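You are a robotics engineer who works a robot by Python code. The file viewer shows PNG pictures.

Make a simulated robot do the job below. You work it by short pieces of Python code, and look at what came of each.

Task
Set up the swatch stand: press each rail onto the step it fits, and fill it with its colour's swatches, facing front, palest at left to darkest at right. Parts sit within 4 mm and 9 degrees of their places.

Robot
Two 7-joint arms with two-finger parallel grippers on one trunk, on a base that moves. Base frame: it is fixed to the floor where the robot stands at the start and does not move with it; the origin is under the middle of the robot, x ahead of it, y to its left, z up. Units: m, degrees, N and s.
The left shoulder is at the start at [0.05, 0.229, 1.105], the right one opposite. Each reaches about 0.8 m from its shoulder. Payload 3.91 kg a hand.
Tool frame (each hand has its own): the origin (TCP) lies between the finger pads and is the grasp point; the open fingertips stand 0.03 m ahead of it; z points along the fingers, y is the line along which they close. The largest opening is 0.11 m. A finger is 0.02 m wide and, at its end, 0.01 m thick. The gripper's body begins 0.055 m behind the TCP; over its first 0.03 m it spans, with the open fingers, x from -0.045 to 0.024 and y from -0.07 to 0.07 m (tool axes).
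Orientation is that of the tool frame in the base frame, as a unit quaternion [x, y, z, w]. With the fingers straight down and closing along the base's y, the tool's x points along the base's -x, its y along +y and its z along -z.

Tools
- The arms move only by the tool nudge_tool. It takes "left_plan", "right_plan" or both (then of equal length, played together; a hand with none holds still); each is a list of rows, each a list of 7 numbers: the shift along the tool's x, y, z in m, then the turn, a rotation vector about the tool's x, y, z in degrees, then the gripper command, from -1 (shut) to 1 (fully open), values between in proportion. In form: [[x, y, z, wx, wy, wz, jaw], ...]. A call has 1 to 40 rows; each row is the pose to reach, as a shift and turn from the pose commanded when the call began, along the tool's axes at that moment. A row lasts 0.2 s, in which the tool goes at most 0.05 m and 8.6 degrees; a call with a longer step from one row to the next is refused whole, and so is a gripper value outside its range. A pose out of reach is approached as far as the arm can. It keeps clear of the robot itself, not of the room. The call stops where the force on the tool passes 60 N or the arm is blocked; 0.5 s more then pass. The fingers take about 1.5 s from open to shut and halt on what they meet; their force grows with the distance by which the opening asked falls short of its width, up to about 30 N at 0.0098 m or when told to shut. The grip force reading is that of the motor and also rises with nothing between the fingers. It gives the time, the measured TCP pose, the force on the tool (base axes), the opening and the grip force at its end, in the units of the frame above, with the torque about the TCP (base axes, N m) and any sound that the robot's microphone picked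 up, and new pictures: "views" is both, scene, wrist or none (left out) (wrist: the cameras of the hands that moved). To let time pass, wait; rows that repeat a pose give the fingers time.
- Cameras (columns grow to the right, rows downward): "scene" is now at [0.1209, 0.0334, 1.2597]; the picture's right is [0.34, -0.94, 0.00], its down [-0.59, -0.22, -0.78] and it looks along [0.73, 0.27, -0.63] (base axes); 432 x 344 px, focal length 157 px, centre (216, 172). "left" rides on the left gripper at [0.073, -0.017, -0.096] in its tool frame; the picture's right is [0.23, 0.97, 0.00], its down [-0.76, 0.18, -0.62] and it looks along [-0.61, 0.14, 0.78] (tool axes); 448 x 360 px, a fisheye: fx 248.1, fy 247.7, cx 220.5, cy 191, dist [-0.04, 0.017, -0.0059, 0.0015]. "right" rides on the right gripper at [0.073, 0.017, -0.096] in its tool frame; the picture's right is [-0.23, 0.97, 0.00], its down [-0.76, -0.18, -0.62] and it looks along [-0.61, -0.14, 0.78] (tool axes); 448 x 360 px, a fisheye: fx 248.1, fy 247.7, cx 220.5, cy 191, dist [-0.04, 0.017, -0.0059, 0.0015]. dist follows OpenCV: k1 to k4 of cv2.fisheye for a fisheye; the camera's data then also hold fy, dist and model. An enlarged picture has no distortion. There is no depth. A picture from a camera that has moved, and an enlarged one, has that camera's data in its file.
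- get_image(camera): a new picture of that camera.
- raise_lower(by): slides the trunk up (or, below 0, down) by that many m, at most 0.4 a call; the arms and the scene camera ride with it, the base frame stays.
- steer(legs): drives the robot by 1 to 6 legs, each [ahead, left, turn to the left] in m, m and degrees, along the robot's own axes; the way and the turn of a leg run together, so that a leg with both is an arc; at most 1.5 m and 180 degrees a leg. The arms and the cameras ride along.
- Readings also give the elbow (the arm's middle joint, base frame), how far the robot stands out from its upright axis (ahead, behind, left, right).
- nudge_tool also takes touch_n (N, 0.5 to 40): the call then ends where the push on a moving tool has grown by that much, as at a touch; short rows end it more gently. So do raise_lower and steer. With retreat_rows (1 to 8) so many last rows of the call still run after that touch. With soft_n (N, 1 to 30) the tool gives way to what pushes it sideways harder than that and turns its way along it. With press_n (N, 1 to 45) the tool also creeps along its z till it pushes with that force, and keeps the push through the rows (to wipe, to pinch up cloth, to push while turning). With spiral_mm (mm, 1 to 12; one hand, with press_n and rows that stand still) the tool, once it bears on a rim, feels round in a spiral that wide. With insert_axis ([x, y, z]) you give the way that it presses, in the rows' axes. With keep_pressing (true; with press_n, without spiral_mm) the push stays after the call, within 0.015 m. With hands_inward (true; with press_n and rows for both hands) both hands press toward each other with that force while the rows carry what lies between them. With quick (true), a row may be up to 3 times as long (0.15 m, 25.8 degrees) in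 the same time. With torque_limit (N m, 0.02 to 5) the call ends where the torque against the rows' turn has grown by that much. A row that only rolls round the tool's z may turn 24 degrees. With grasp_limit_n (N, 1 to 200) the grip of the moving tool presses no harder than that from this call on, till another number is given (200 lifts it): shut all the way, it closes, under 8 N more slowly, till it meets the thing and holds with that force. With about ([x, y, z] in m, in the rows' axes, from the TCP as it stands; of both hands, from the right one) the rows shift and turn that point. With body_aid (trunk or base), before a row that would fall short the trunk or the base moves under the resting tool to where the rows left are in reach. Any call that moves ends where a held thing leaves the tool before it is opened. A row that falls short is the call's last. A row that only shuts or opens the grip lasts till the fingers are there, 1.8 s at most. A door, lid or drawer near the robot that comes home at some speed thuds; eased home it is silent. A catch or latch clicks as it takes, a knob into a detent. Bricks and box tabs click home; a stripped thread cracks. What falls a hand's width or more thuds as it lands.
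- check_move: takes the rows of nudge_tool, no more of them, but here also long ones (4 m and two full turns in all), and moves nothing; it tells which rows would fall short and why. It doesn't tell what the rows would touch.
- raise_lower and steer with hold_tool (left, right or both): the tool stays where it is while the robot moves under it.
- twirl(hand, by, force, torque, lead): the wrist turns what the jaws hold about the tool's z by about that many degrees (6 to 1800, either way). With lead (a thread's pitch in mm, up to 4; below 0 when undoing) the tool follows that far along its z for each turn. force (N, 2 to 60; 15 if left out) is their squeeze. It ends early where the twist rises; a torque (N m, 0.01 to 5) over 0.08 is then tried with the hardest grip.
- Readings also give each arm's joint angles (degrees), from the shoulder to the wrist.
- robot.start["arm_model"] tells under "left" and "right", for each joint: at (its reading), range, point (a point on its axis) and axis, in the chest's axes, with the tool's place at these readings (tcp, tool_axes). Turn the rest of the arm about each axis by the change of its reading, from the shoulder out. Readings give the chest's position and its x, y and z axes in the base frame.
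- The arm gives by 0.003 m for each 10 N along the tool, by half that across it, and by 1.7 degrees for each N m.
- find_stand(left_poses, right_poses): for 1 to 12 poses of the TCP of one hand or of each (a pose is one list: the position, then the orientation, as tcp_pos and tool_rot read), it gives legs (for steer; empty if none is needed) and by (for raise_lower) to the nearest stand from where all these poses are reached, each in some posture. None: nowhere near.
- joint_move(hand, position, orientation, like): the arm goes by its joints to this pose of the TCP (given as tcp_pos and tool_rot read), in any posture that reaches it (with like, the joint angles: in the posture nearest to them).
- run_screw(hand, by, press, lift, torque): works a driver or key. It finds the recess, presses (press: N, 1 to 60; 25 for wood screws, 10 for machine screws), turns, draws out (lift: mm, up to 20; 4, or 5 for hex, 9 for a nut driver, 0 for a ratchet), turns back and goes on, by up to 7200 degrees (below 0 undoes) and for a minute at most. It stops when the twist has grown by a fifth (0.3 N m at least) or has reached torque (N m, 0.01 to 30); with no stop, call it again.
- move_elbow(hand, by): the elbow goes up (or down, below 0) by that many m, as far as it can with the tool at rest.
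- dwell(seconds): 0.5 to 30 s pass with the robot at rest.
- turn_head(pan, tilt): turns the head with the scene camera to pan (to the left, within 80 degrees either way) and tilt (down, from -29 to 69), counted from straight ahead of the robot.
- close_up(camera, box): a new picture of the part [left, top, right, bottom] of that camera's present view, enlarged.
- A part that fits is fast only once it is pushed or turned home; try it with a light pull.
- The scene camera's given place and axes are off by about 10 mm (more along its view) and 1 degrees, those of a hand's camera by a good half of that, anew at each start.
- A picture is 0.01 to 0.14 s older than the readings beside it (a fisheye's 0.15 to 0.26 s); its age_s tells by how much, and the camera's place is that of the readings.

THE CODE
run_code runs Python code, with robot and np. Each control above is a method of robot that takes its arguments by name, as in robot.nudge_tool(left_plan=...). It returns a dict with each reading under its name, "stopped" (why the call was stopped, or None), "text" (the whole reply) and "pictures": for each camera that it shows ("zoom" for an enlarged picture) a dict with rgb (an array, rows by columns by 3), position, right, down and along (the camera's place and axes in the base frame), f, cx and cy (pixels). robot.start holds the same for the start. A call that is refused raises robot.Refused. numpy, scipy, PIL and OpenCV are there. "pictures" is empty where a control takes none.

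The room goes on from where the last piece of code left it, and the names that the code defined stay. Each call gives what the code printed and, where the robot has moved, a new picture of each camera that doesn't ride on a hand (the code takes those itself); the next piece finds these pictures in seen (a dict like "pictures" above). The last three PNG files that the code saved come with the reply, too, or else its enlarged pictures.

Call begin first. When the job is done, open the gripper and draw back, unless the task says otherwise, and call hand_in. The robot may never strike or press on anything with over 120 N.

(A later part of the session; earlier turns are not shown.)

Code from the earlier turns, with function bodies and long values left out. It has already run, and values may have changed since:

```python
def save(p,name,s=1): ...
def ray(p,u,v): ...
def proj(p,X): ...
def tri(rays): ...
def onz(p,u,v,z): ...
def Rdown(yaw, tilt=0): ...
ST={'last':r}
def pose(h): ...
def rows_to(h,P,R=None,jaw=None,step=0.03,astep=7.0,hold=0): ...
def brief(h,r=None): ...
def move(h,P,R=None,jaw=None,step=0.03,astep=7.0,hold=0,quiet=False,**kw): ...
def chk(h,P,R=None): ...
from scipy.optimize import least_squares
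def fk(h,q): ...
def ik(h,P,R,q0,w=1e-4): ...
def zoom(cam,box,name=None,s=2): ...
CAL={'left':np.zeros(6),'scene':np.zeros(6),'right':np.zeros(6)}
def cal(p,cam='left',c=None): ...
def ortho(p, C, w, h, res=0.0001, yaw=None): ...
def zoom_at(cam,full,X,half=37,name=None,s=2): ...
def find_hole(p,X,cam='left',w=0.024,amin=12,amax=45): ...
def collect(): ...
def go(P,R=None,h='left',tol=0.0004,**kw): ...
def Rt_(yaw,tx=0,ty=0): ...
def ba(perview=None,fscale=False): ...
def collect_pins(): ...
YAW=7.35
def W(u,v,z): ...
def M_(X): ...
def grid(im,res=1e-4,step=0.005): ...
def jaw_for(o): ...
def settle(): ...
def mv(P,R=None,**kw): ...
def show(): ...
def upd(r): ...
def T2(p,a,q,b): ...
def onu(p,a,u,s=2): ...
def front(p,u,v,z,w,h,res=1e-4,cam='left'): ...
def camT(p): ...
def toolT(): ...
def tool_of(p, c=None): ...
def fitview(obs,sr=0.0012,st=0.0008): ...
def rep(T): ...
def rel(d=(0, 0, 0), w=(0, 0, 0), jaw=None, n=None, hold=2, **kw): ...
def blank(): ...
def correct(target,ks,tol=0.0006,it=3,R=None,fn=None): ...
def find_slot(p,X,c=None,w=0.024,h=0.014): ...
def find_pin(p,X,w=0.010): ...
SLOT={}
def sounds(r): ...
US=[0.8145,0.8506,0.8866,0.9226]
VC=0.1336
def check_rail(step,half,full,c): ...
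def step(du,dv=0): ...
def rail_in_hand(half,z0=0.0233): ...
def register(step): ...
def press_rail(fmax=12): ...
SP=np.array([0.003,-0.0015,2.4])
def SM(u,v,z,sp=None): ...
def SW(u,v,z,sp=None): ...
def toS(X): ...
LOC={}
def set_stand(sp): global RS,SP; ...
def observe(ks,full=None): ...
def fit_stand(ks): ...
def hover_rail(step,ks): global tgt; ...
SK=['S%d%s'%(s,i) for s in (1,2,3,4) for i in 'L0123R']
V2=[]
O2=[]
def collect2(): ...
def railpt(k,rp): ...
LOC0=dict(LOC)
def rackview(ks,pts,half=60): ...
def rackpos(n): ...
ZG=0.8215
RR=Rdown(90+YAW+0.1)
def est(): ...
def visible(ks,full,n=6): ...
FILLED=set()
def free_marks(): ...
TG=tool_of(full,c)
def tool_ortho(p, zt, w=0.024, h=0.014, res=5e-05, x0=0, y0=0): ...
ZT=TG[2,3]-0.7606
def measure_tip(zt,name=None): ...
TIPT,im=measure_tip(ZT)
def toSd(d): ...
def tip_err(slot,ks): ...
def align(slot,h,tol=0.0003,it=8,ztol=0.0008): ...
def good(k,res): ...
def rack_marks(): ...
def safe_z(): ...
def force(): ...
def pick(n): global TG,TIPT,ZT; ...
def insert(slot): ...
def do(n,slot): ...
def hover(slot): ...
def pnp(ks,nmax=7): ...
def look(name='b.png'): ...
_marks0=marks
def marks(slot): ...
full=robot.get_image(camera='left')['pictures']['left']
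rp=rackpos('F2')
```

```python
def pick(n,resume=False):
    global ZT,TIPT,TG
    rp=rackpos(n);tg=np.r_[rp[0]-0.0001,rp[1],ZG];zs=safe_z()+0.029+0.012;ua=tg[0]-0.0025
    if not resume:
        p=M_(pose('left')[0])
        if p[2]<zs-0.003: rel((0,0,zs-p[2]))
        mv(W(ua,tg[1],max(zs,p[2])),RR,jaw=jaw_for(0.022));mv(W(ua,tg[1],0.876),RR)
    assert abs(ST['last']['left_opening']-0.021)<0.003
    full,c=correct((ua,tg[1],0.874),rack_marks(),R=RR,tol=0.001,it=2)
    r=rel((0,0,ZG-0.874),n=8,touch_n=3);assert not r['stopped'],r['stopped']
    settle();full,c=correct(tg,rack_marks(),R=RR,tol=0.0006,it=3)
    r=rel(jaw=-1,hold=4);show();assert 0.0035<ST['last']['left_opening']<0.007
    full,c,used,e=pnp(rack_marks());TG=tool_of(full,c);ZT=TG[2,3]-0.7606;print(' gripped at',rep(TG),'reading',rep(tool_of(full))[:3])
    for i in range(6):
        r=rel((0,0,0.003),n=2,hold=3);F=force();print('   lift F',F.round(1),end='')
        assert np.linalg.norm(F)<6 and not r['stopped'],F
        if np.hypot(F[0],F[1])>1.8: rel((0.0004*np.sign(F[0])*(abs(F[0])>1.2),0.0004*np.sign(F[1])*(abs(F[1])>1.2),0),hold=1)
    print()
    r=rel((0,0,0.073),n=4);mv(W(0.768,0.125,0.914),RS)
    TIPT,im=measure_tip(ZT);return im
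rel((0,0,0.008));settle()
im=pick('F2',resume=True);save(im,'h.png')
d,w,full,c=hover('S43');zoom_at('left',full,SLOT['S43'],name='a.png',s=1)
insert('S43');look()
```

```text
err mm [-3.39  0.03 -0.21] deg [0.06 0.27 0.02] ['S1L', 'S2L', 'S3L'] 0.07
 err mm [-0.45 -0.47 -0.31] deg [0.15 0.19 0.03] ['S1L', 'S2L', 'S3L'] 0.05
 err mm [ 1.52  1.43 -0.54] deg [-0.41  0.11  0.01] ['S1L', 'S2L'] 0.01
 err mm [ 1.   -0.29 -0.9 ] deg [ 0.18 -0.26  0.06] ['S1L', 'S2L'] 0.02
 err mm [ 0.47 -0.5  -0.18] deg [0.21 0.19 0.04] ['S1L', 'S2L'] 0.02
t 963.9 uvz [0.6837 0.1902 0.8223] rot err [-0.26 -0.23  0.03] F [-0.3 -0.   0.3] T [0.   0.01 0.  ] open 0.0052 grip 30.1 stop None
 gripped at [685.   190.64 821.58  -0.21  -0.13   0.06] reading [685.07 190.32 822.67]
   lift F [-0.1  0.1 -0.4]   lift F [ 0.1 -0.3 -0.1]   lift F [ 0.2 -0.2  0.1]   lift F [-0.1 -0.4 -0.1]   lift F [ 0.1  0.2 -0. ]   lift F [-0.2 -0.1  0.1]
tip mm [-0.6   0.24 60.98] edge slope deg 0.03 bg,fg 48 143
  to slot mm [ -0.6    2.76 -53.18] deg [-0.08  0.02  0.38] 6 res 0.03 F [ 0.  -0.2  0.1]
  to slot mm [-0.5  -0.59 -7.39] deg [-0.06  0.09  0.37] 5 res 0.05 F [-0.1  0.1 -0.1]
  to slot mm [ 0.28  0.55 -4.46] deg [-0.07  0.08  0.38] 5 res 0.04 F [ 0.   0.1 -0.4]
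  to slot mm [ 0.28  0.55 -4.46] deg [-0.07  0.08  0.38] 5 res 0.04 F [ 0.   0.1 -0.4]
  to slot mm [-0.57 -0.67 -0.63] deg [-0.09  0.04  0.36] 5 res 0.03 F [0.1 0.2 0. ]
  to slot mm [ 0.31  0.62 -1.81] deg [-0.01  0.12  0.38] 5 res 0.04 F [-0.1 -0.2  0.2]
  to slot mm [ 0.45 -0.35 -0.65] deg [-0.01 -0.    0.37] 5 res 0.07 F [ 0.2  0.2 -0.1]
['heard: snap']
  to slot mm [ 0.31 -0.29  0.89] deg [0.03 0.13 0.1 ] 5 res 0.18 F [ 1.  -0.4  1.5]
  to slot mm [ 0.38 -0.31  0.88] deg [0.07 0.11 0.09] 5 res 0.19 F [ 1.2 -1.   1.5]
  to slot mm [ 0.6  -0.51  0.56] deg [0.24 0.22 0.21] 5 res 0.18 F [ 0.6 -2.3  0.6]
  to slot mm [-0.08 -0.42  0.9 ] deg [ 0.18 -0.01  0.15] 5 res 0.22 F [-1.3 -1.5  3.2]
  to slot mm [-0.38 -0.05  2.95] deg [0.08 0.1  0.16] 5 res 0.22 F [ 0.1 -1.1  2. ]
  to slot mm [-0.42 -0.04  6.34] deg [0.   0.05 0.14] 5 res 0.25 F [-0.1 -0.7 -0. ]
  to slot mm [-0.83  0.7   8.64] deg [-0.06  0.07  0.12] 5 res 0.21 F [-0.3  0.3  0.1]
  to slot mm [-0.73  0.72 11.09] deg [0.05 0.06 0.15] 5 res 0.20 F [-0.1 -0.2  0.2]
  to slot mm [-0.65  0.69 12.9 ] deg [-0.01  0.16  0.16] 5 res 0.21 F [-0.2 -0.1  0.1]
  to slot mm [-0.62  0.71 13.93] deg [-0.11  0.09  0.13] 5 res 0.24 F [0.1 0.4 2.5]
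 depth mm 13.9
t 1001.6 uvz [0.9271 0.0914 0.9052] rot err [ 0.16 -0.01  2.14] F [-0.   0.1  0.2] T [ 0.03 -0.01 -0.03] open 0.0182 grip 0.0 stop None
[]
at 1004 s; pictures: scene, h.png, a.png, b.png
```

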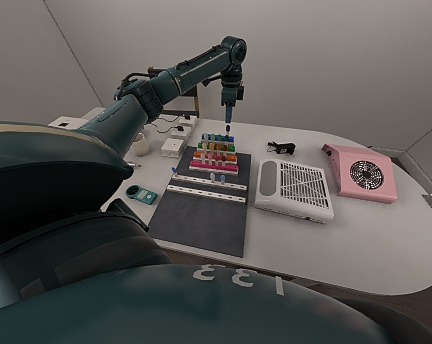

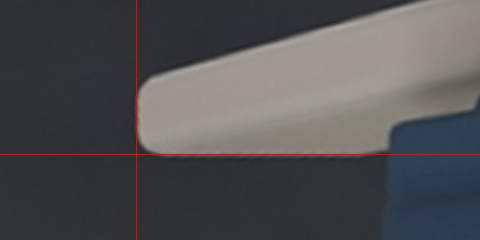

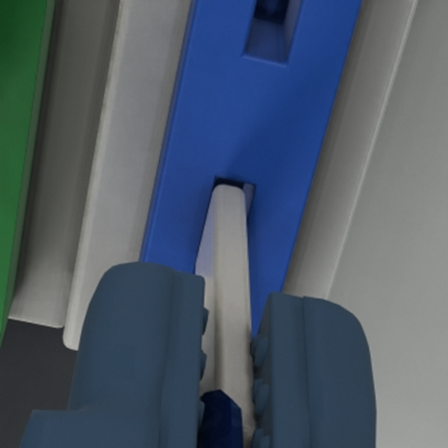

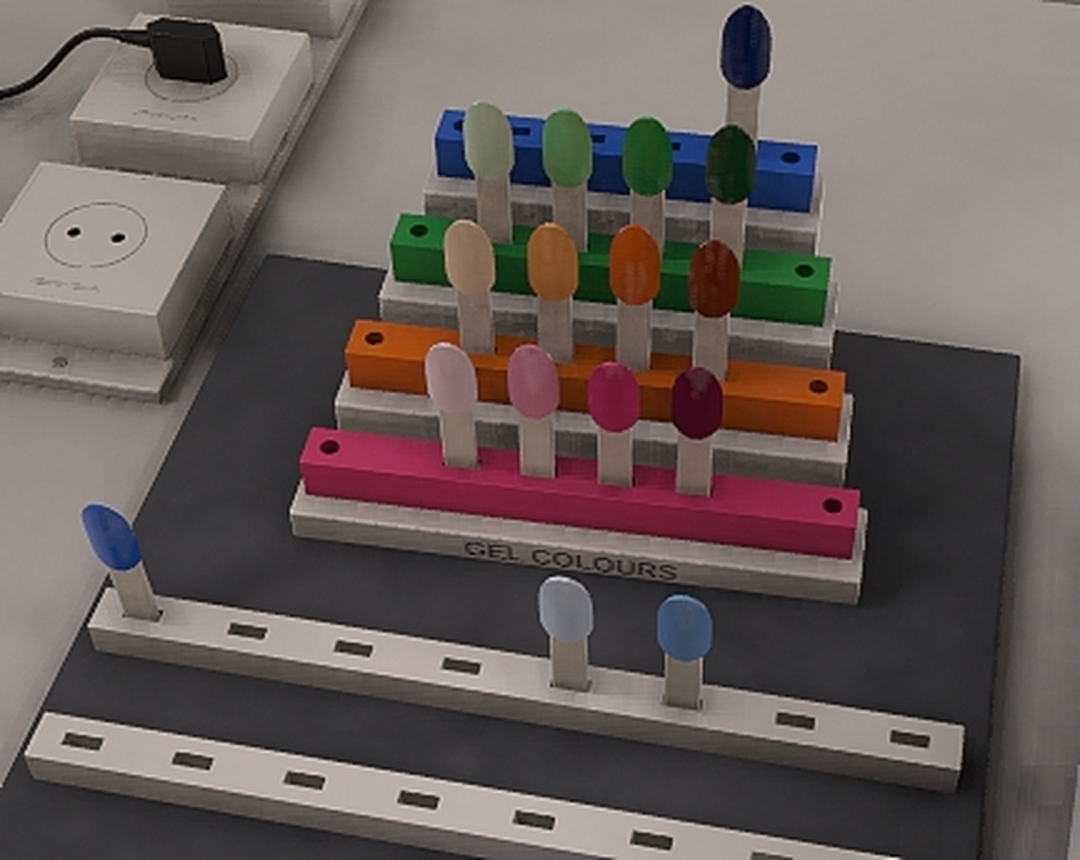

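```python
for k in SK:
    if k[1]=='4': LOC[k]=(LOC0[k][0]+0.0001,LOC0[k][1]-0.00005,LOC0[k][2]+0.00045)
set_stand(SP)
t=SM(US[3],VC+0.007,0.8582+0.029)
mv(W(t[0],t[1],0.965),RS,jaw=-1);mv(W(t[0],t[1],0.93),RS)
full,c=correct((t[0],t[1],0.925),['S4L','S40','S3L','S2L','S1L','S3R'],R=RS,tol=0.001,it=2)
r=rel((0,0,t[2]+0.004-0.925),n=6,touch_n=3);show();print(sounds(r))
press_rail(6)
r=rel((0,0,0.02),n=4);print(sounds(r));rel((0,0,0.07));show()
mv(W(0.87,0.15,0.98),RS);rel(jaw=1,hold=4);settle()
def survey(poses):
    global V2,O2,RPn
    V2=[];O2=[]
    for P,R in poses:
        mv(P,R);full,obs=observe([k for k in SK if k not in FILLED]);V2.append(full)
        O2+=[(len(V2)-1,k,z,uv) for z,uv,k in obs];print([o[2] for o in obs])
    def rpt(k,rp):
        s=int(k[1])-1;u,v,z=LOC0[k];x=rp[s];dv=v-VC
        return SW(u+x[0]-dv*x[3],v+x[1],z+x[2]+dv*x[4])
    def f(x):
        rp=x[:20].reshape(4,5);pv=x[20:].reshape(-1,6);res=[]
        for vi,k,z,uv in O2:
            o,d=ray(cal(z,c=CAL['left']+pv[vi]),*uv);v=rpt(k,rp)-o;res.append((v-d*(v@d))/1e-4)
        return np.r_[np.concatenate(res),(pv/np.r_[[0.0012]*3,[0.0008]*3]).ravel(),(rp/[0.002,0.002,0.002,0.02,0.02]).ravel()]
    s=least_squares(f,np.zeros(20+6*len(V2)),x_scale=1e-3,loss='soft_l1',f_scale=1.5)
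    RPn=s.x[:20].reshape(4,5);print(RPn*[1e3,1e3,1e3,57.3,57.3])
    rr=np.linalg.norm(s.fun[:3*len(O2)].reshape(-1,3),axis=1)*0.1;print(np.sqrt((rr**2).mean()),[(o[0],o[1],e.round(2)) for o,e in zip(O2,rr) if e>0.2])
survey([(W(0.87,0.15,0.98),RS),(W(0.90,0.12,0.98),Rdown(10)),(W(0.84,0.10,0.98),Rdown(50))])
mv(W(0.82,0.13,0.98),RS)
```

```text
err mm [-1.84 -0.46 -2.9 ] deg [ 0.52  0.19 -0.17] ['S4L', 'S40', 'S2L', 'S3R'] 0.03
 err mm [-0.26 -0.88 -0.55] deg [ 0.01  0.09 -0.19] ['S4L', 'S40', 'S2L', 'S3R'] 0.04
t 1010.8 uvz [0.9251 0.1414 0.8927] rot err [ 0.08 -0.09  2.47] F [-0.1  0.3 -0.1] T [-0.01 -0.02  0.01] open 0.0001 grip 23.0 stop None
[]
t 1011.6 uvz [0.9244 0.1422 0.8915] rot err [ 0.08 -0.09  2.47] F [ 0.1 -0.1 -0.3] T [-0.02  0.01  0.01] open 0.0001 grip 23.0 stop None
t 1012.5 uvz [0.9245 0.1416 0.8887] rot err [ 0.08 -0.09  2.47] F [0.3 0.1 0.2] T [-0.02 -0.01 -0.01] open 0.0001 grip 23.1 stop None
t 1013.4 uvz [0.9252 0.1419 0.8887] rot err [ 0.08 -0.09  2.47] F [-0.4  0.1 -0.1] T [-0.02  0.   -0.01] open 0.0001 grip 23.5 stop None
t 1014.3 uvz [0.9249 0.141  0.8869] rot err [0.   0.   2.47] F [-0.   0.2  1. ] T [-0.04 -0.06 -0.04] open 0.0001 grip 22.9 stop None
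t 1015.2 uvz [0.9249 0.141  0.8869] rot err [ 0.08 -0.09  2.63] F [-0.2  2.   4.5] T [0.1  0.04 0.01] open 0.0001 grip 23.2 stop None
t 1016.1 uvz [0.9249 0.141  0.8869] rot err [-0.01 -0.16  2.63] F [0.1 1.1 6. ] T [0.07 0.03 0.02] open 0.0001 grip 23.2 stop None
[]
t 1018.5 uvz [0.9272 0.1407 0.9734] rot err [ 0.08 -0.09  2.47] F [0.1 0.3 0.3] T [-0.02  0.   -0.01] open 0.0001 grip 23.2 stop None
['S1L', 'S1R', 'S2L', 'S3L', 'S4L', 'S40', 'S41', 'S42', 'S4R']
['S1R', 'S2L', 'S2R', 'S3L', 'S4L', 'S40', 'S41', 'S42', 'S4R']
['S1L', 'S1R', 'S2L', 'S2R', 'S41', 'S42']
[[-0.3443  0.2841  0.6801  0.0873 -0.1503]
 [-0.3883  0.2347  0.8354  0.1233 -0.0996]
 [-0.1946  0.164   0.7256  0.0791  0.291 ]
 [-0.3637  0.2531  0.8445 -0.0072 -0.1147]]
0.03651326401315204 []
at 1035 s; pictures: scene, 3669_zoom.png, 3670_zoom.png, 3671_zoom.png
```

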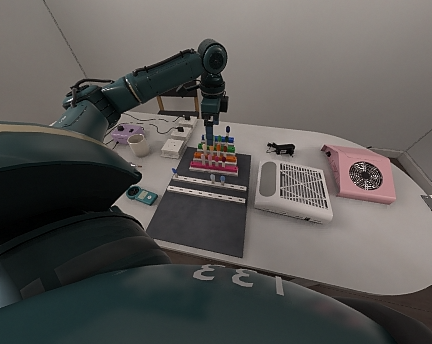

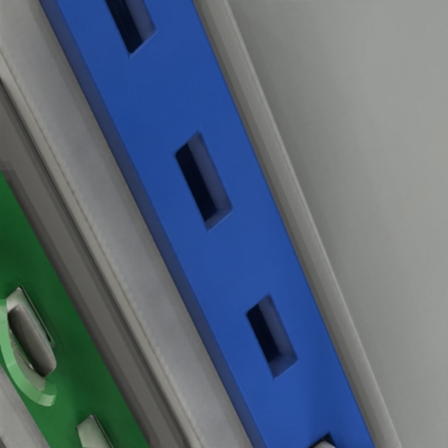

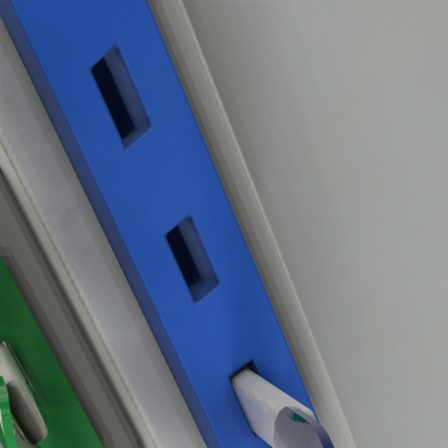

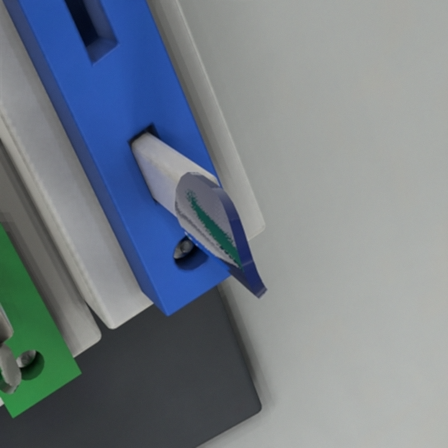

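```python
do('B0','S42')
```

```text
err mm [ 0.22  0.05 -1.68] deg [-0.08 -0.07  0.32] ['S1L', 'S2L', 'S3L'] 0.04
 err mm [ 0.22  0.04 -0.74] deg [-0.2  -0.07  0.3 ] ['S1L', 'S2L', 'S3L'] 0.05
 err mm [-0.37 -0.16 -0.54] deg [ 0.26  0.03 -0.23] ['S1L', 'S2L', 'S3L'] 0.05
 err mm [ 1.98 -1.63 -0.53] deg [ 0.34 -0.02 -0.03] ['S1L'] 0.0
 err mm [-0.11 -0.9   0.07] deg [-0.18 -0.01 -0.16] ['S1L'] 0.01
 err mm [-0.41  0.6  -0.81] deg [-0.23 -0.06 -0.2 ] ['S1L'] 0.01
 err mm [0.69 0.52 0.14] deg [0.23 0.07 0.26] ['S1L'] 0.01
t 1051.6 uvz [0.7391 0.2661 0.8215] rot err [-0.32  0.02 -0.29] F [-0.3 -0.1  0.1] T [-0.02 -0.01 -0.05] open 0.005 grip 30.0 stop None
 gripped at [739.49 265.69 821.34  -0.23  -0.07  -0.16] reading [739.03 265.92 820.83]
   lift F [ 0.2  0.  -0. ]   lift F [-0.2  0.2 -0.1]   lift F [ 0.1 -0.2 -0.3]   lift F [-0.5  0.3  0.1]   lift F [ 0.2 -0.  -0. ]   lift F [ 0.1 -0.3 -0.4]
tip mm [ 0.95  0.27 60.74] edge slope deg 0.62 bg,fg 56 162
  to slot mm [ -0.42   1.92 -75.05] deg [ 0.14 -0.01 -0.13] 6 res 0.09 F [ 0.2 -0.3 -0. ]
  to slot mm [-0.14 -2.38 -7.08] deg [ 0.11 -0.02 -0.17] 5 res 0.09 F [-0.  -0.1  0.1]
  to slot mm [-0.47 -0.43 -4.01] deg [ 0.18  0.01 -0.12] 5 res 0.06 F [ 0.3 -0.  -0. ]
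  to slot mm [-0.47 -0.43 -4.01] deg [ 0.18  0.01 -0.12] 5 res 0.06 F [ 0.3 -0.  -0. ]
  to slot mm [ 0.57 -0.45 -0.95] deg [ 0.07 -0.06 -0.19] 5 res 0.05 F [-0.2 -0.1 -0.3]
  to slot mm [ 0.29  0.71 -1.21] deg [ 0.02 -0.09 -0.21] 5 res 0.06 F [-0.1 -0.2 -0.2]
  to slot mm [-0.18  0.35 -1.98] deg [ 0.12 -0.05 -0.16] 5 res 0.07 F [0.1 0.2 0.3]
  to slot mm [-0.65 -0.17  0.66] deg [ 0.08 -0.16 -0.2 ] 5 res 0.07 F [ 0.5 -0.3 -0.1]
  to slot mm [0.38 0.08 1.52] deg [ 0.09 -0.07 -0.15] 5 res 0.09 F [ 0.  -0.2 -0.1]
  to slot mm [0.23 0.08 3.28] deg [ 0.05 -0.04 -0.18] 5 res 0.04 F [0.2 0.4 0.2]
  to slot mm [0.25 0.11 6.75] deg [ 0.04 -0.04 -0.17] 5 res 0.08 F [-0.2  0.4  0.1]
  to slot mm [0.26 0.13 8.77] deg [ 0.02  0.01 -0.13] 5 res 0.06 F [ 0.2 -0.  -0.1]
  to slot mm [ 0.24  0.2  12.12] deg [ 0.06  0.02 -0.19] 5 res 0.07 F [-0.3  0.  -0.1]
  to slot mm [ 0.21  0.11 14.29] deg [ 0.07 -0.06 -0.17] 5 res 0.05 F [ 0.1 -0.1 -0.1]
  to slot mm [ 0.18  0.09 14.37] deg [ 0.16  0.03 -0.18] 5 res 0.05 F [ 0.3 -0.3  3.7]
 depth mm 14.4
t 1087.6 uvz [0.927  0.1192 0.9049] rot err [0.17 0.15 2.31] F [-0.2  0.1  0.2] T [ 0.01  0.01 -0.01] open 0.0179 grip 0.1 stop None
[]
at 1090 s; pictures: scene, h.png, a.png, b.png
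```

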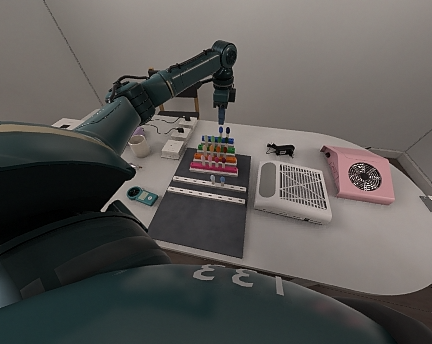

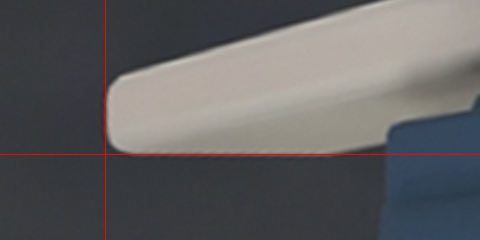

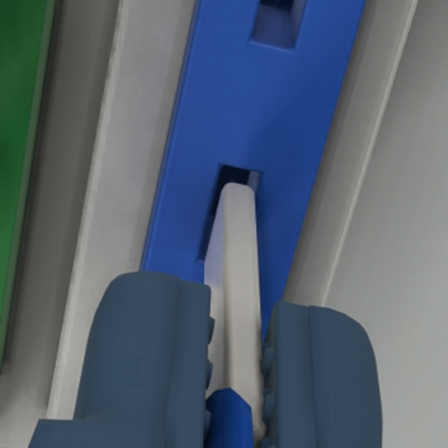

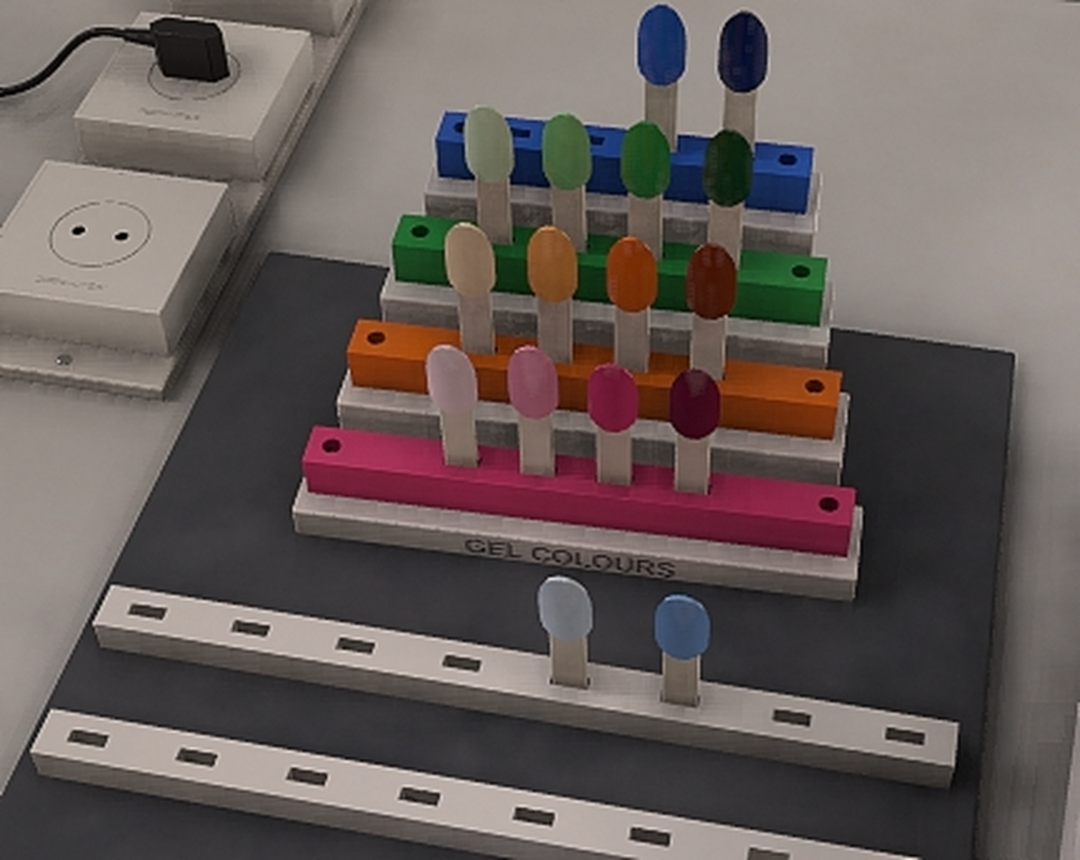

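```python
print(ST['last']['chest position'])
do('B5','S41')
```

```text
[0.2473, 0.0512, 1.1452]
 err mm [-0.69  0.62 -0.05] deg [ 0.33 -0.13 -0.17] ['S1R', 'S2L', 'S2R'] 0.05
 err mm [ 0.87 -0.36  0.14] deg [0.32 0.5  0.35] ['S1R', 'S2L', 'S2R'] 0.03
 err mm [-0.36 -0.13  0.22] deg [-0.11 -0.03 -0.17] ['S1R', 'S2L', 'S2R'] 0.07
 err mm [ 2.88  0.02 -0.61] deg [-0.12 -0.04 -0.16] ['S1R'] 0.01
 err mm [-0.42 -0.16  1.6 ] deg [-0.11 -0.11 -0.24] ['S1R'] 0.01
 err mm [-0.32 -0.57 -0.63] deg [-0.1  -0.1   0.35] ['S1R'] 0.0
 err mm [0.56 0.72 0.44] deg [-0.11 -0.13 -0.18] ['S1R'] 0.0
t 1107.3 uvz [0.74   0.0758 0.8211] rot err [ 0.16 -0.01  0.19] F [0.1 0.1 0.1] T [ 0.01 -0.05  0.  ] open 0.005 grip 30.2 stop None
 gripped at [740.02  75.46 821.08   0.11   0.12   0.28] reading [739.85  75.47 820.96]
   lift F [ 0.   0.  -0.8]   lift F [-0.5 -0.5  0.1]   lift F [-0.6 -0.1 -0. ]   lift F [-0.  -0.5 -0.2]   lift F [0.1 0.2 0.1]   lift F [ 0.2 -0.2  0.1]
tip mm [ 0.55  0.24 60.48] edge slope deg 0.16 bg,fg 55 160
  to slot mm [  2.08   1.8  -75.17] deg [-0.   -0.   -0.15] 7 res 0.08 F [-0.   0.3 -0.3]
  to slot mm [-0.14  1.88 -7.43] deg [ 0.37  0.07 -0.13] 6 res 0.07 F [-0.  -0.  -0.2]
  to slot mm [ 0.51 -0.68 -3.35] deg [ 0.32  0.09 -0.13] 7 res 0.07 F [ 0.2 -0.2 -0.3]
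  to slot mm [ 0.51 -0.68 -3.35] deg [ 0.32  0.1  -0.13] 7 res 0.07 F [ 0.2 -0.2 -0.3]
  to slot mm [-0.51 -0.47 -1.47] deg [ 0.31  0.19 -0.12] 6 res 0.09 F [-0.  -0.1  0.3]
  to slot mm [-0.79  0.38 -1.26] deg [ 0.33  0.1  -0.14] 6 res 0.04 F [-0.2  0.1  0.2]
  to slot mm [-0.57 -0.46 -1.11] deg [ 0.35  0.01 -0.14] 7 res 0.09 F [ 0.2 -0.2  0. ]
  to slot mm [ 0.49 -0.44 -1.2 ] deg [ 0.33  0.12 -0.15] 6 res 0.10 F [ 0.   0.  -0.2]
  to slot mm [ 0.5  -0.36 -1.21] deg [ 0.35  0.13 -0.15] 6 res 0.08 F [-0.   0.1 -0.2]
  to slot mm [ 0.25  0.69 -1.2 ] deg [ 0.36  0.13 -0.13] 6 res 0.04 F [ 0.   0.  -0.3]
  to slot mm [-0.48 -0.47 -1.29] deg [ 0.34  0.15 -0.14] 7 res 0.06 F [-0.1  0.1 -0.2]
  to slot mm [ 0.31  0.55 -0.89] deg [ 0.37  0.03 -0.15] 6 res 0.07 F [ 0.2 -0.3  0.2]
  to slot mm [0.37 0.6  0.  ] deg [ 0.35  0.12 -0.16] 6 res 0.05 F [-0.2 -0.2  0. ]
  to slot mm [0.06 0.01 2.05] deg [ 0.35  0.09 -0.13] 6 res 0.06 F [ 0.1  0.3 -0.1]
  to slot mm [ 0.12 -0.08  4.33] deg [ 0.32  0.12 -0.13] 6 res 0.05 F [ 0.1 -0.4  0.2]
  to slot mm [-0.4  -0.06  7.16] deg [ 0.33  0.06 -0.14] 6 res 0.08 F [-0.8 -0.2 -0.1]
  to slot mm [-0.41 -0.   10.69] deg [ 0.38 -0.17 -0.11] 7 res 0.06 F [-1.9 -0.6  0.4]
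  to slot mm [-0.35  0.   12.45] deg [ 0.34  0.07 -0.14] 7 res 0.07 F [-0.6 -0.3 -0.1]
  to slot mm [-0.31  0.04 13.86] deg [ 0.32  0.12 -0.14] 6 res 0.06 F [0.1 0.1 1.2]
  to slot mm [-0.31  0.09 13.94] deg [ 0.32  0.21 -0.16] 6 res 0.07 F [-0.   0.6  5.6]
 depth mm 13.9
t 1148.6 uvz [0.9255 0.1464 0.9045] rot err [-0.33 -0.14  2.63] F [-0.3 -0.1  0.1] T [-0.01  0.03  0.01] open 0.0179 grip 0.0 stop None
[]
at 1151 s; pictures: scene, h.png, a.png, b.png
```

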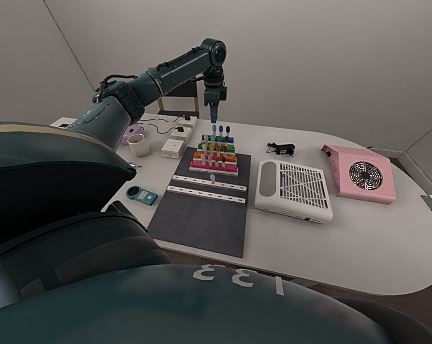

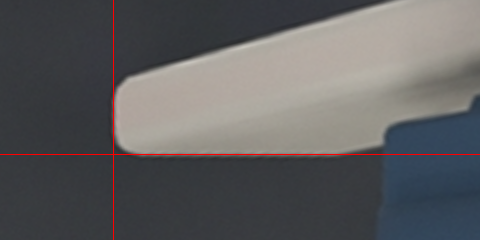

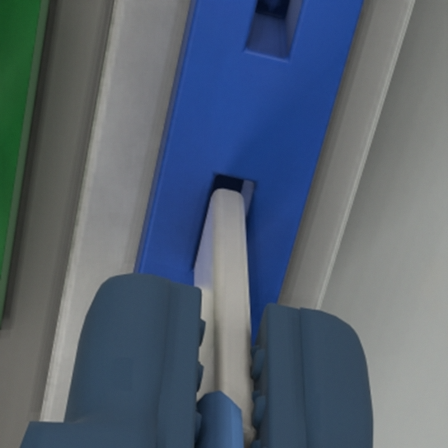

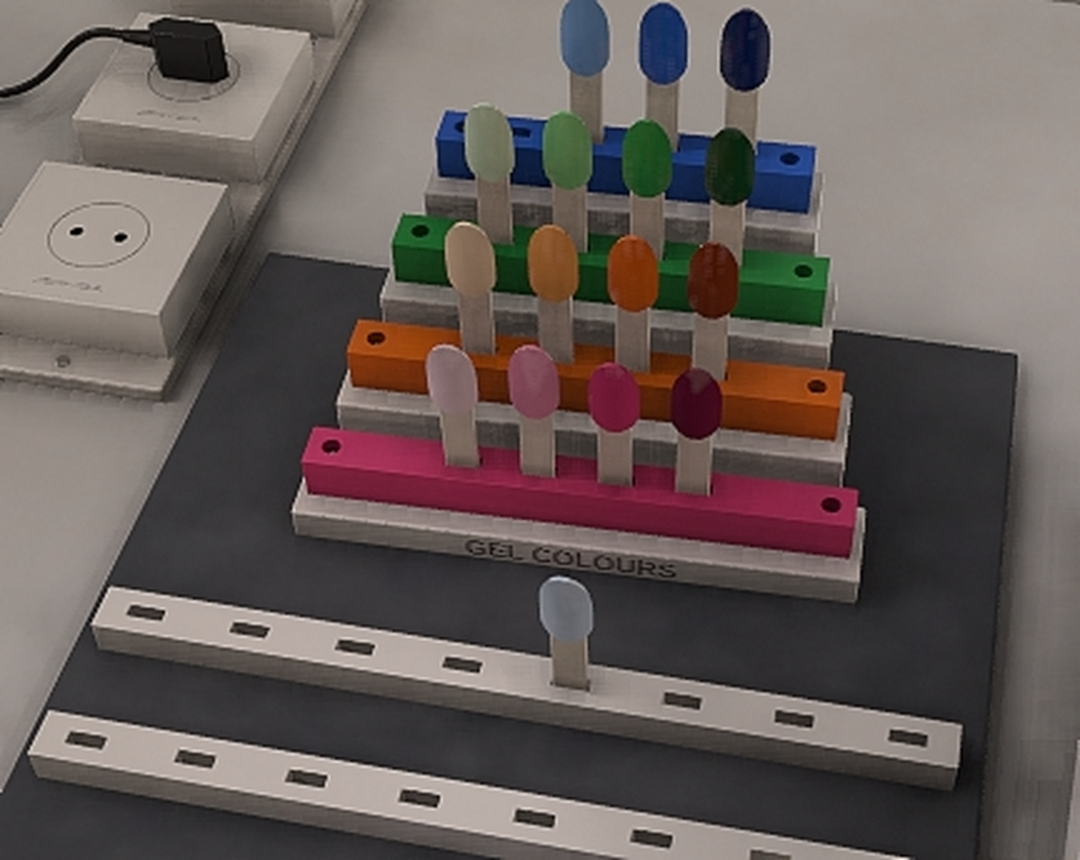

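```python
do('B4','S40')
```

```text
err mm [-1.99 -0.67 -2.94] deg [ 0.15 -0.38  0.12] ['S1L', 'S1R', 'S2L', 'S2R', 'S3L'] 0.06
 err mm [ 0.65  0.1  -0.4 ] deg [0.05 0.13 0.14] ['S1L', 'S1R', 'S2L', 'S2R', 'S3L'] 0.06
 err mm [ 5.01  0.47 -0.14] deg [-0.03  0.17  0.14] ['S1L'] 0.01
 err mm [-0.46  0.57  0.11] deg [-0.04  0.13 -0.39] ['S1L'] 0.0
 err mm [-0.7  -0.65  0.81] deg [-0.09  0.12  0.1 ] ['S1L'] 0.01
 err mm [ 0.29 -0.48 -0.71] deg [ 0.09 -0.42  0.13] ['S1L'] 0.01
t 1166.5 uvz [0.7396 0.1146 0.8218] rot err [0.03 0.49 0.03] F [ 0.2 -0.1 -0.2] T [ 0.    0.   -0.08] open 0.0051 grip 29.7 stop None
 gripped at [740.22 114.68 822.22  -0.09   0.4   -0.03] reading [740.07 115.34 822.23]
   lift F [-0.2  0.   0.1]   lift F [ 0.5 -0.  -0. ]   lift F [ 0.2  0.2 -0.2]   lift F [0.1 0.1 0. ]   lift F [ 0.1 -0.2 -0.1]   lift F [ 0.3 -0.4  0.2]
tip mm [-0.35  0.2  61.62] edge slope deg 0.08 bg,fg 54 158
  to slot mm [  2.26   0.95 -75.63] deg [ 0.41  0.12 -0.34] 5 res 0.09 F [-0.1 -0.  -0.2]
  to slot mm [ 0.28 -0.62 -8.28] deg [ 0.4   0.19 -0.33] 4 res 0.06 F [-0.2  0.2  0.2]
  to slot mm [-0.2   0.37 -3.83] deg [ 0.41  0.06 -0.35] 4 res 0.08 F [-0.4 -0.1  0. ]
  to slot mm [-0.2   0.37 -3.83] deg [ 0.41  0.06 -0.35] 4 res 0.08 F [-0.4 -0.1  0. ]
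  to slot mm [-0.04  0.36 -0.69] deg [ 0.44  0.11 -0.32] 4 res 0.04 F [ 0.1  0.2 -0. ]
  to slot mm [-0.5   0.33  0.89] deg [ 0.39  0.03 -0.3 ] 4 res 0.07 F [-0.3 -0.2  0.3]
  to slot mm [-0.5   0.12  2.82] deg [ 0.39 -0.03 -0.32] 4 res 0.08 F [ 0.2  0.1 -0. ]
  to slot mm [-0.39  0.19  5.84] deg [ 0.36 -0.02 -0.31] 4 res 0.11 F [-0.5 -0.  -0.1]
  to slot mm [ 0.22 -0.21  8.43] deg [ 0.4   0.11 -0.27] 4 res 0.05 F [ 1.  -0.2  0.1]
  to slot mm [ 0.26 -0.19 11.89] deg [ 0.38  0.02 -0.29] 4 res 0.04 F [ 0.2 -0.3  0.3]
  to slot mm [ 0.21 -0.17 13.5 ] deg [ 0.36  0.01 -0.31] 4 res 0.06 F [ 0.1 -0.3  0.5]
  to slot mm [-0.22 -0.12 13.66] deg [ 0.36  0.02 -0.29] 4 res 0.07 F [-0.3 -0.1  3.5]
 depth mm 13.7
t 1198.4 uvz [0.9241 0.1771 0.9045] rot err [-0.32  0.02  2.79] F [0.1 0.  0.4] T [-0.03 -0.01  0.01] open 0.018 grip 0.1 stop None
[]
at 1201 s; pictures: scene, h.png, a.png, b.png
```

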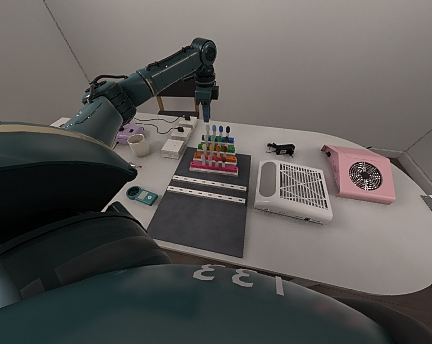

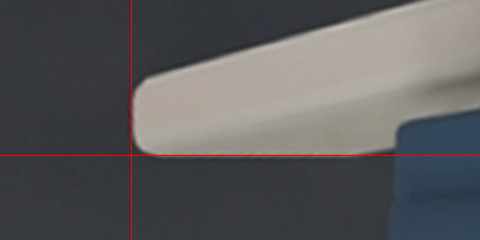

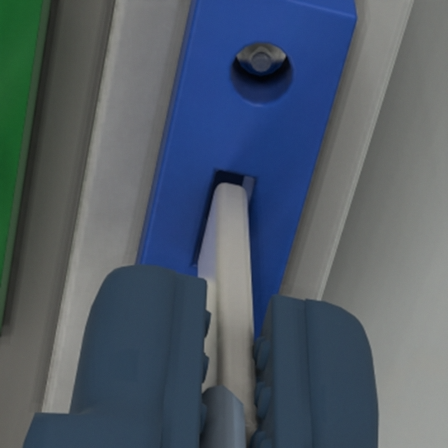

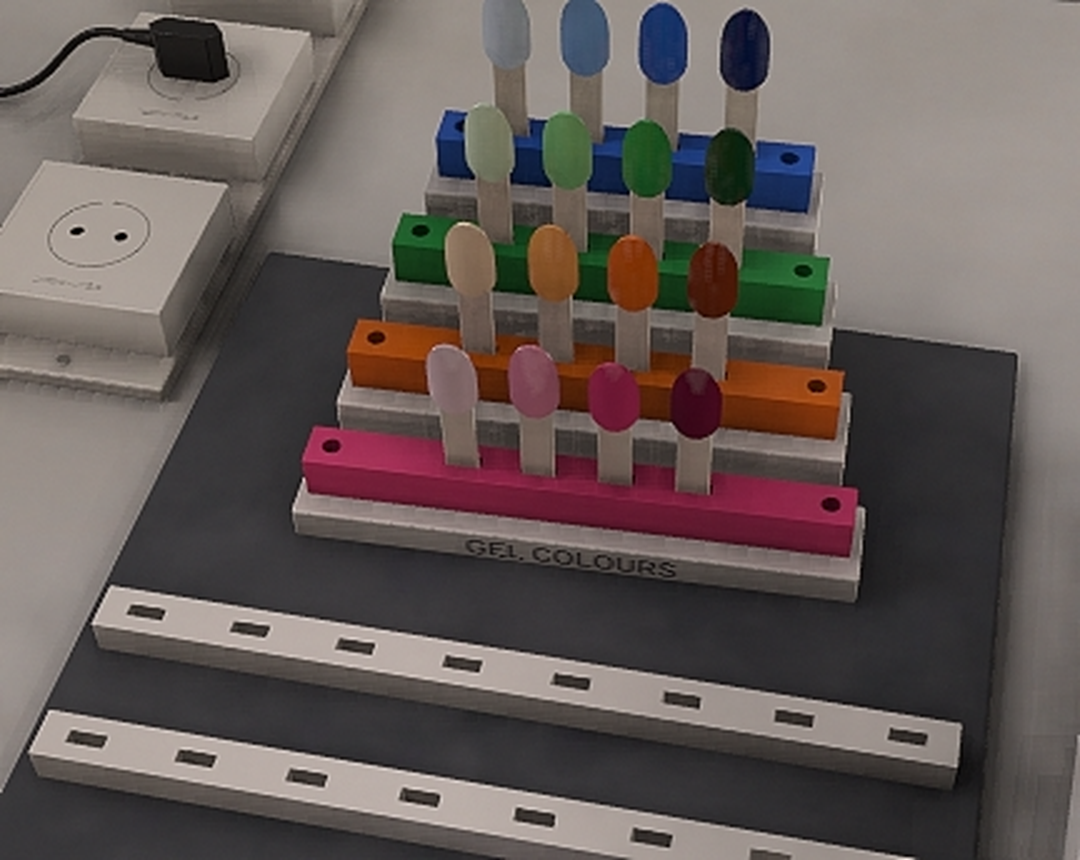

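```python
rel((0,0,0.04));rel(jaw=1,hold=5)
survey([(W(0.87,0.16,1.0),RS),(W(0.89,0.125,1.0),Rdown(10)),(W(0.86,0.07,1.0),Rdown(55))])
mv(W(0.885,0.17,1.0),RS)
full,c,used,e=pnp([k for k in SK if k not in FILLED]);print(used,e)
z=zoom_at('left',full,SW(0.868,0.134,0.85),half=95,name='a.png')
sc=robot.get_image(camera='scene')['pictures']['scene'];zoom_at('scene',sc,W(0.86,0.13,0.845),half=38,name='b.png',s=2.5)
```

```text
['S1L', 'S1R', 'S2L', 'S3L', 'S4L']
['S1L', 'S1R', 'S2L', 'S2R', 'S3L', 'S3R', 'S4L', 'S4R']
['S1L', 'S1R', 'S2R', 'S3R']
[[ 0.1681  0.3834  0.529   0.1012 -0.0731]
 [ 0.1096  0.3215  0.4713  0.0966  0.0191]
 [ 0.1874  0.297   0.6497 -0.0384  0.0328]
 [ 0.2581  0.3595  0.2721 -0.0151 -0.13  ]]
0.03398213243206061 []
['S1L', 'S1R', 'S2L', 'S2R', 'S3L', 'S4L'] 0.093096763494456
at 1216 s; pictures: scene, a.png, b.png
```

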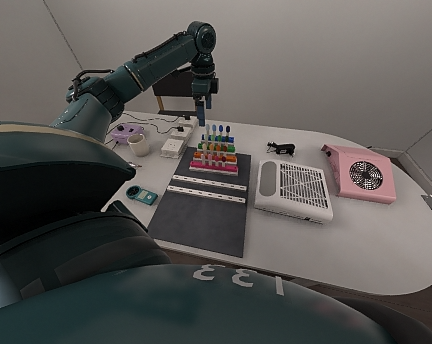

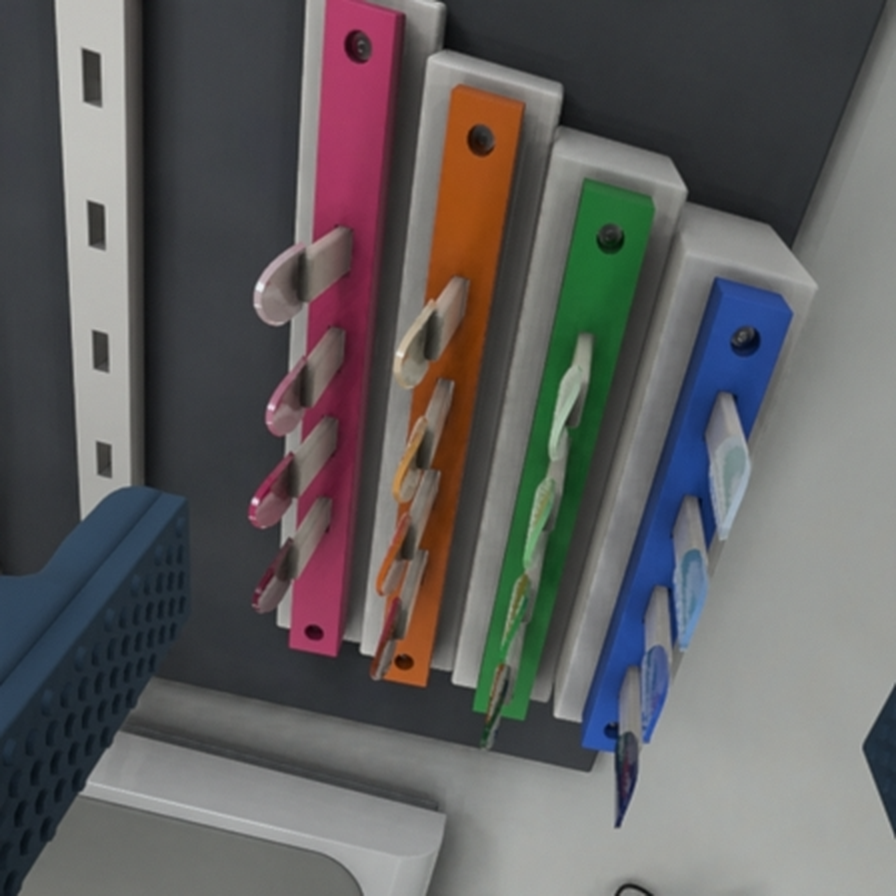

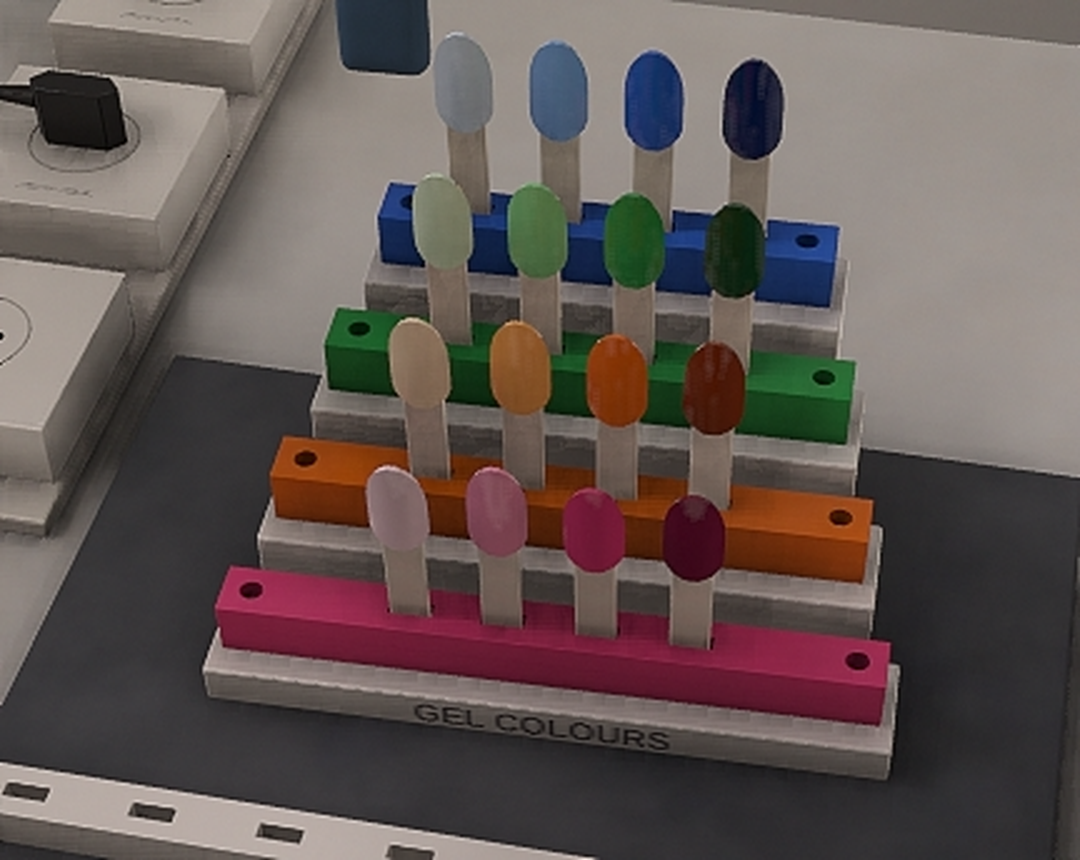

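```python
ims=[]
for s_ in range(4):
    mv(SW(US[s_]+0.028,0.12,1.0),RS)
    full,c,used,e=pnp([k for k in SK if k not in FILLED])
    X=(SLOT['S%d1'%(s_+1)]+SLOT['S%d2'%(s_+1)])/2+[0,0,0.044]
    z=zoom_at('left',full,X,half=85)
    ims.append(grid(ortho(cal(z,c=c),X,0.14,0.024,res=1e-4,yaw=YAW+SP[2])[0],1e-4,0.004))
save(np.vstack(ims[::-1]),'h.png')
mv(W(0.80,0.17,1.05),RS);mv(W(0.70,0.26,1.08),RS);show()
step(-0.10);upd(robot.dwell(seconds=2))
sc=robot.get_image(camera='scene')['pictures']['scene'];save(sc,'sc.png',2.5);zoom_at('scene',sc,W(0.83,0.13,0.835),half=38,name='b.png',s=2.5)
print(ST['last']['left_opening'],ST['last']['right_opening'])
```

```text
t 1227.8 uvz [0.7013 0.2595 1.0783] rot err [0.17 0.15 2.47] F [ 0.4  0.  -0. ] T [-0.03  0.    0.  ] open 0.1097 grip 0.1 stop None
None [0.1489, 0.0392, -19.8] [0.1478, 0.0394, 1.139]
0.1097 0.1102
at 1233 s; pictures: scene, h.png, sc.png, b.png
```

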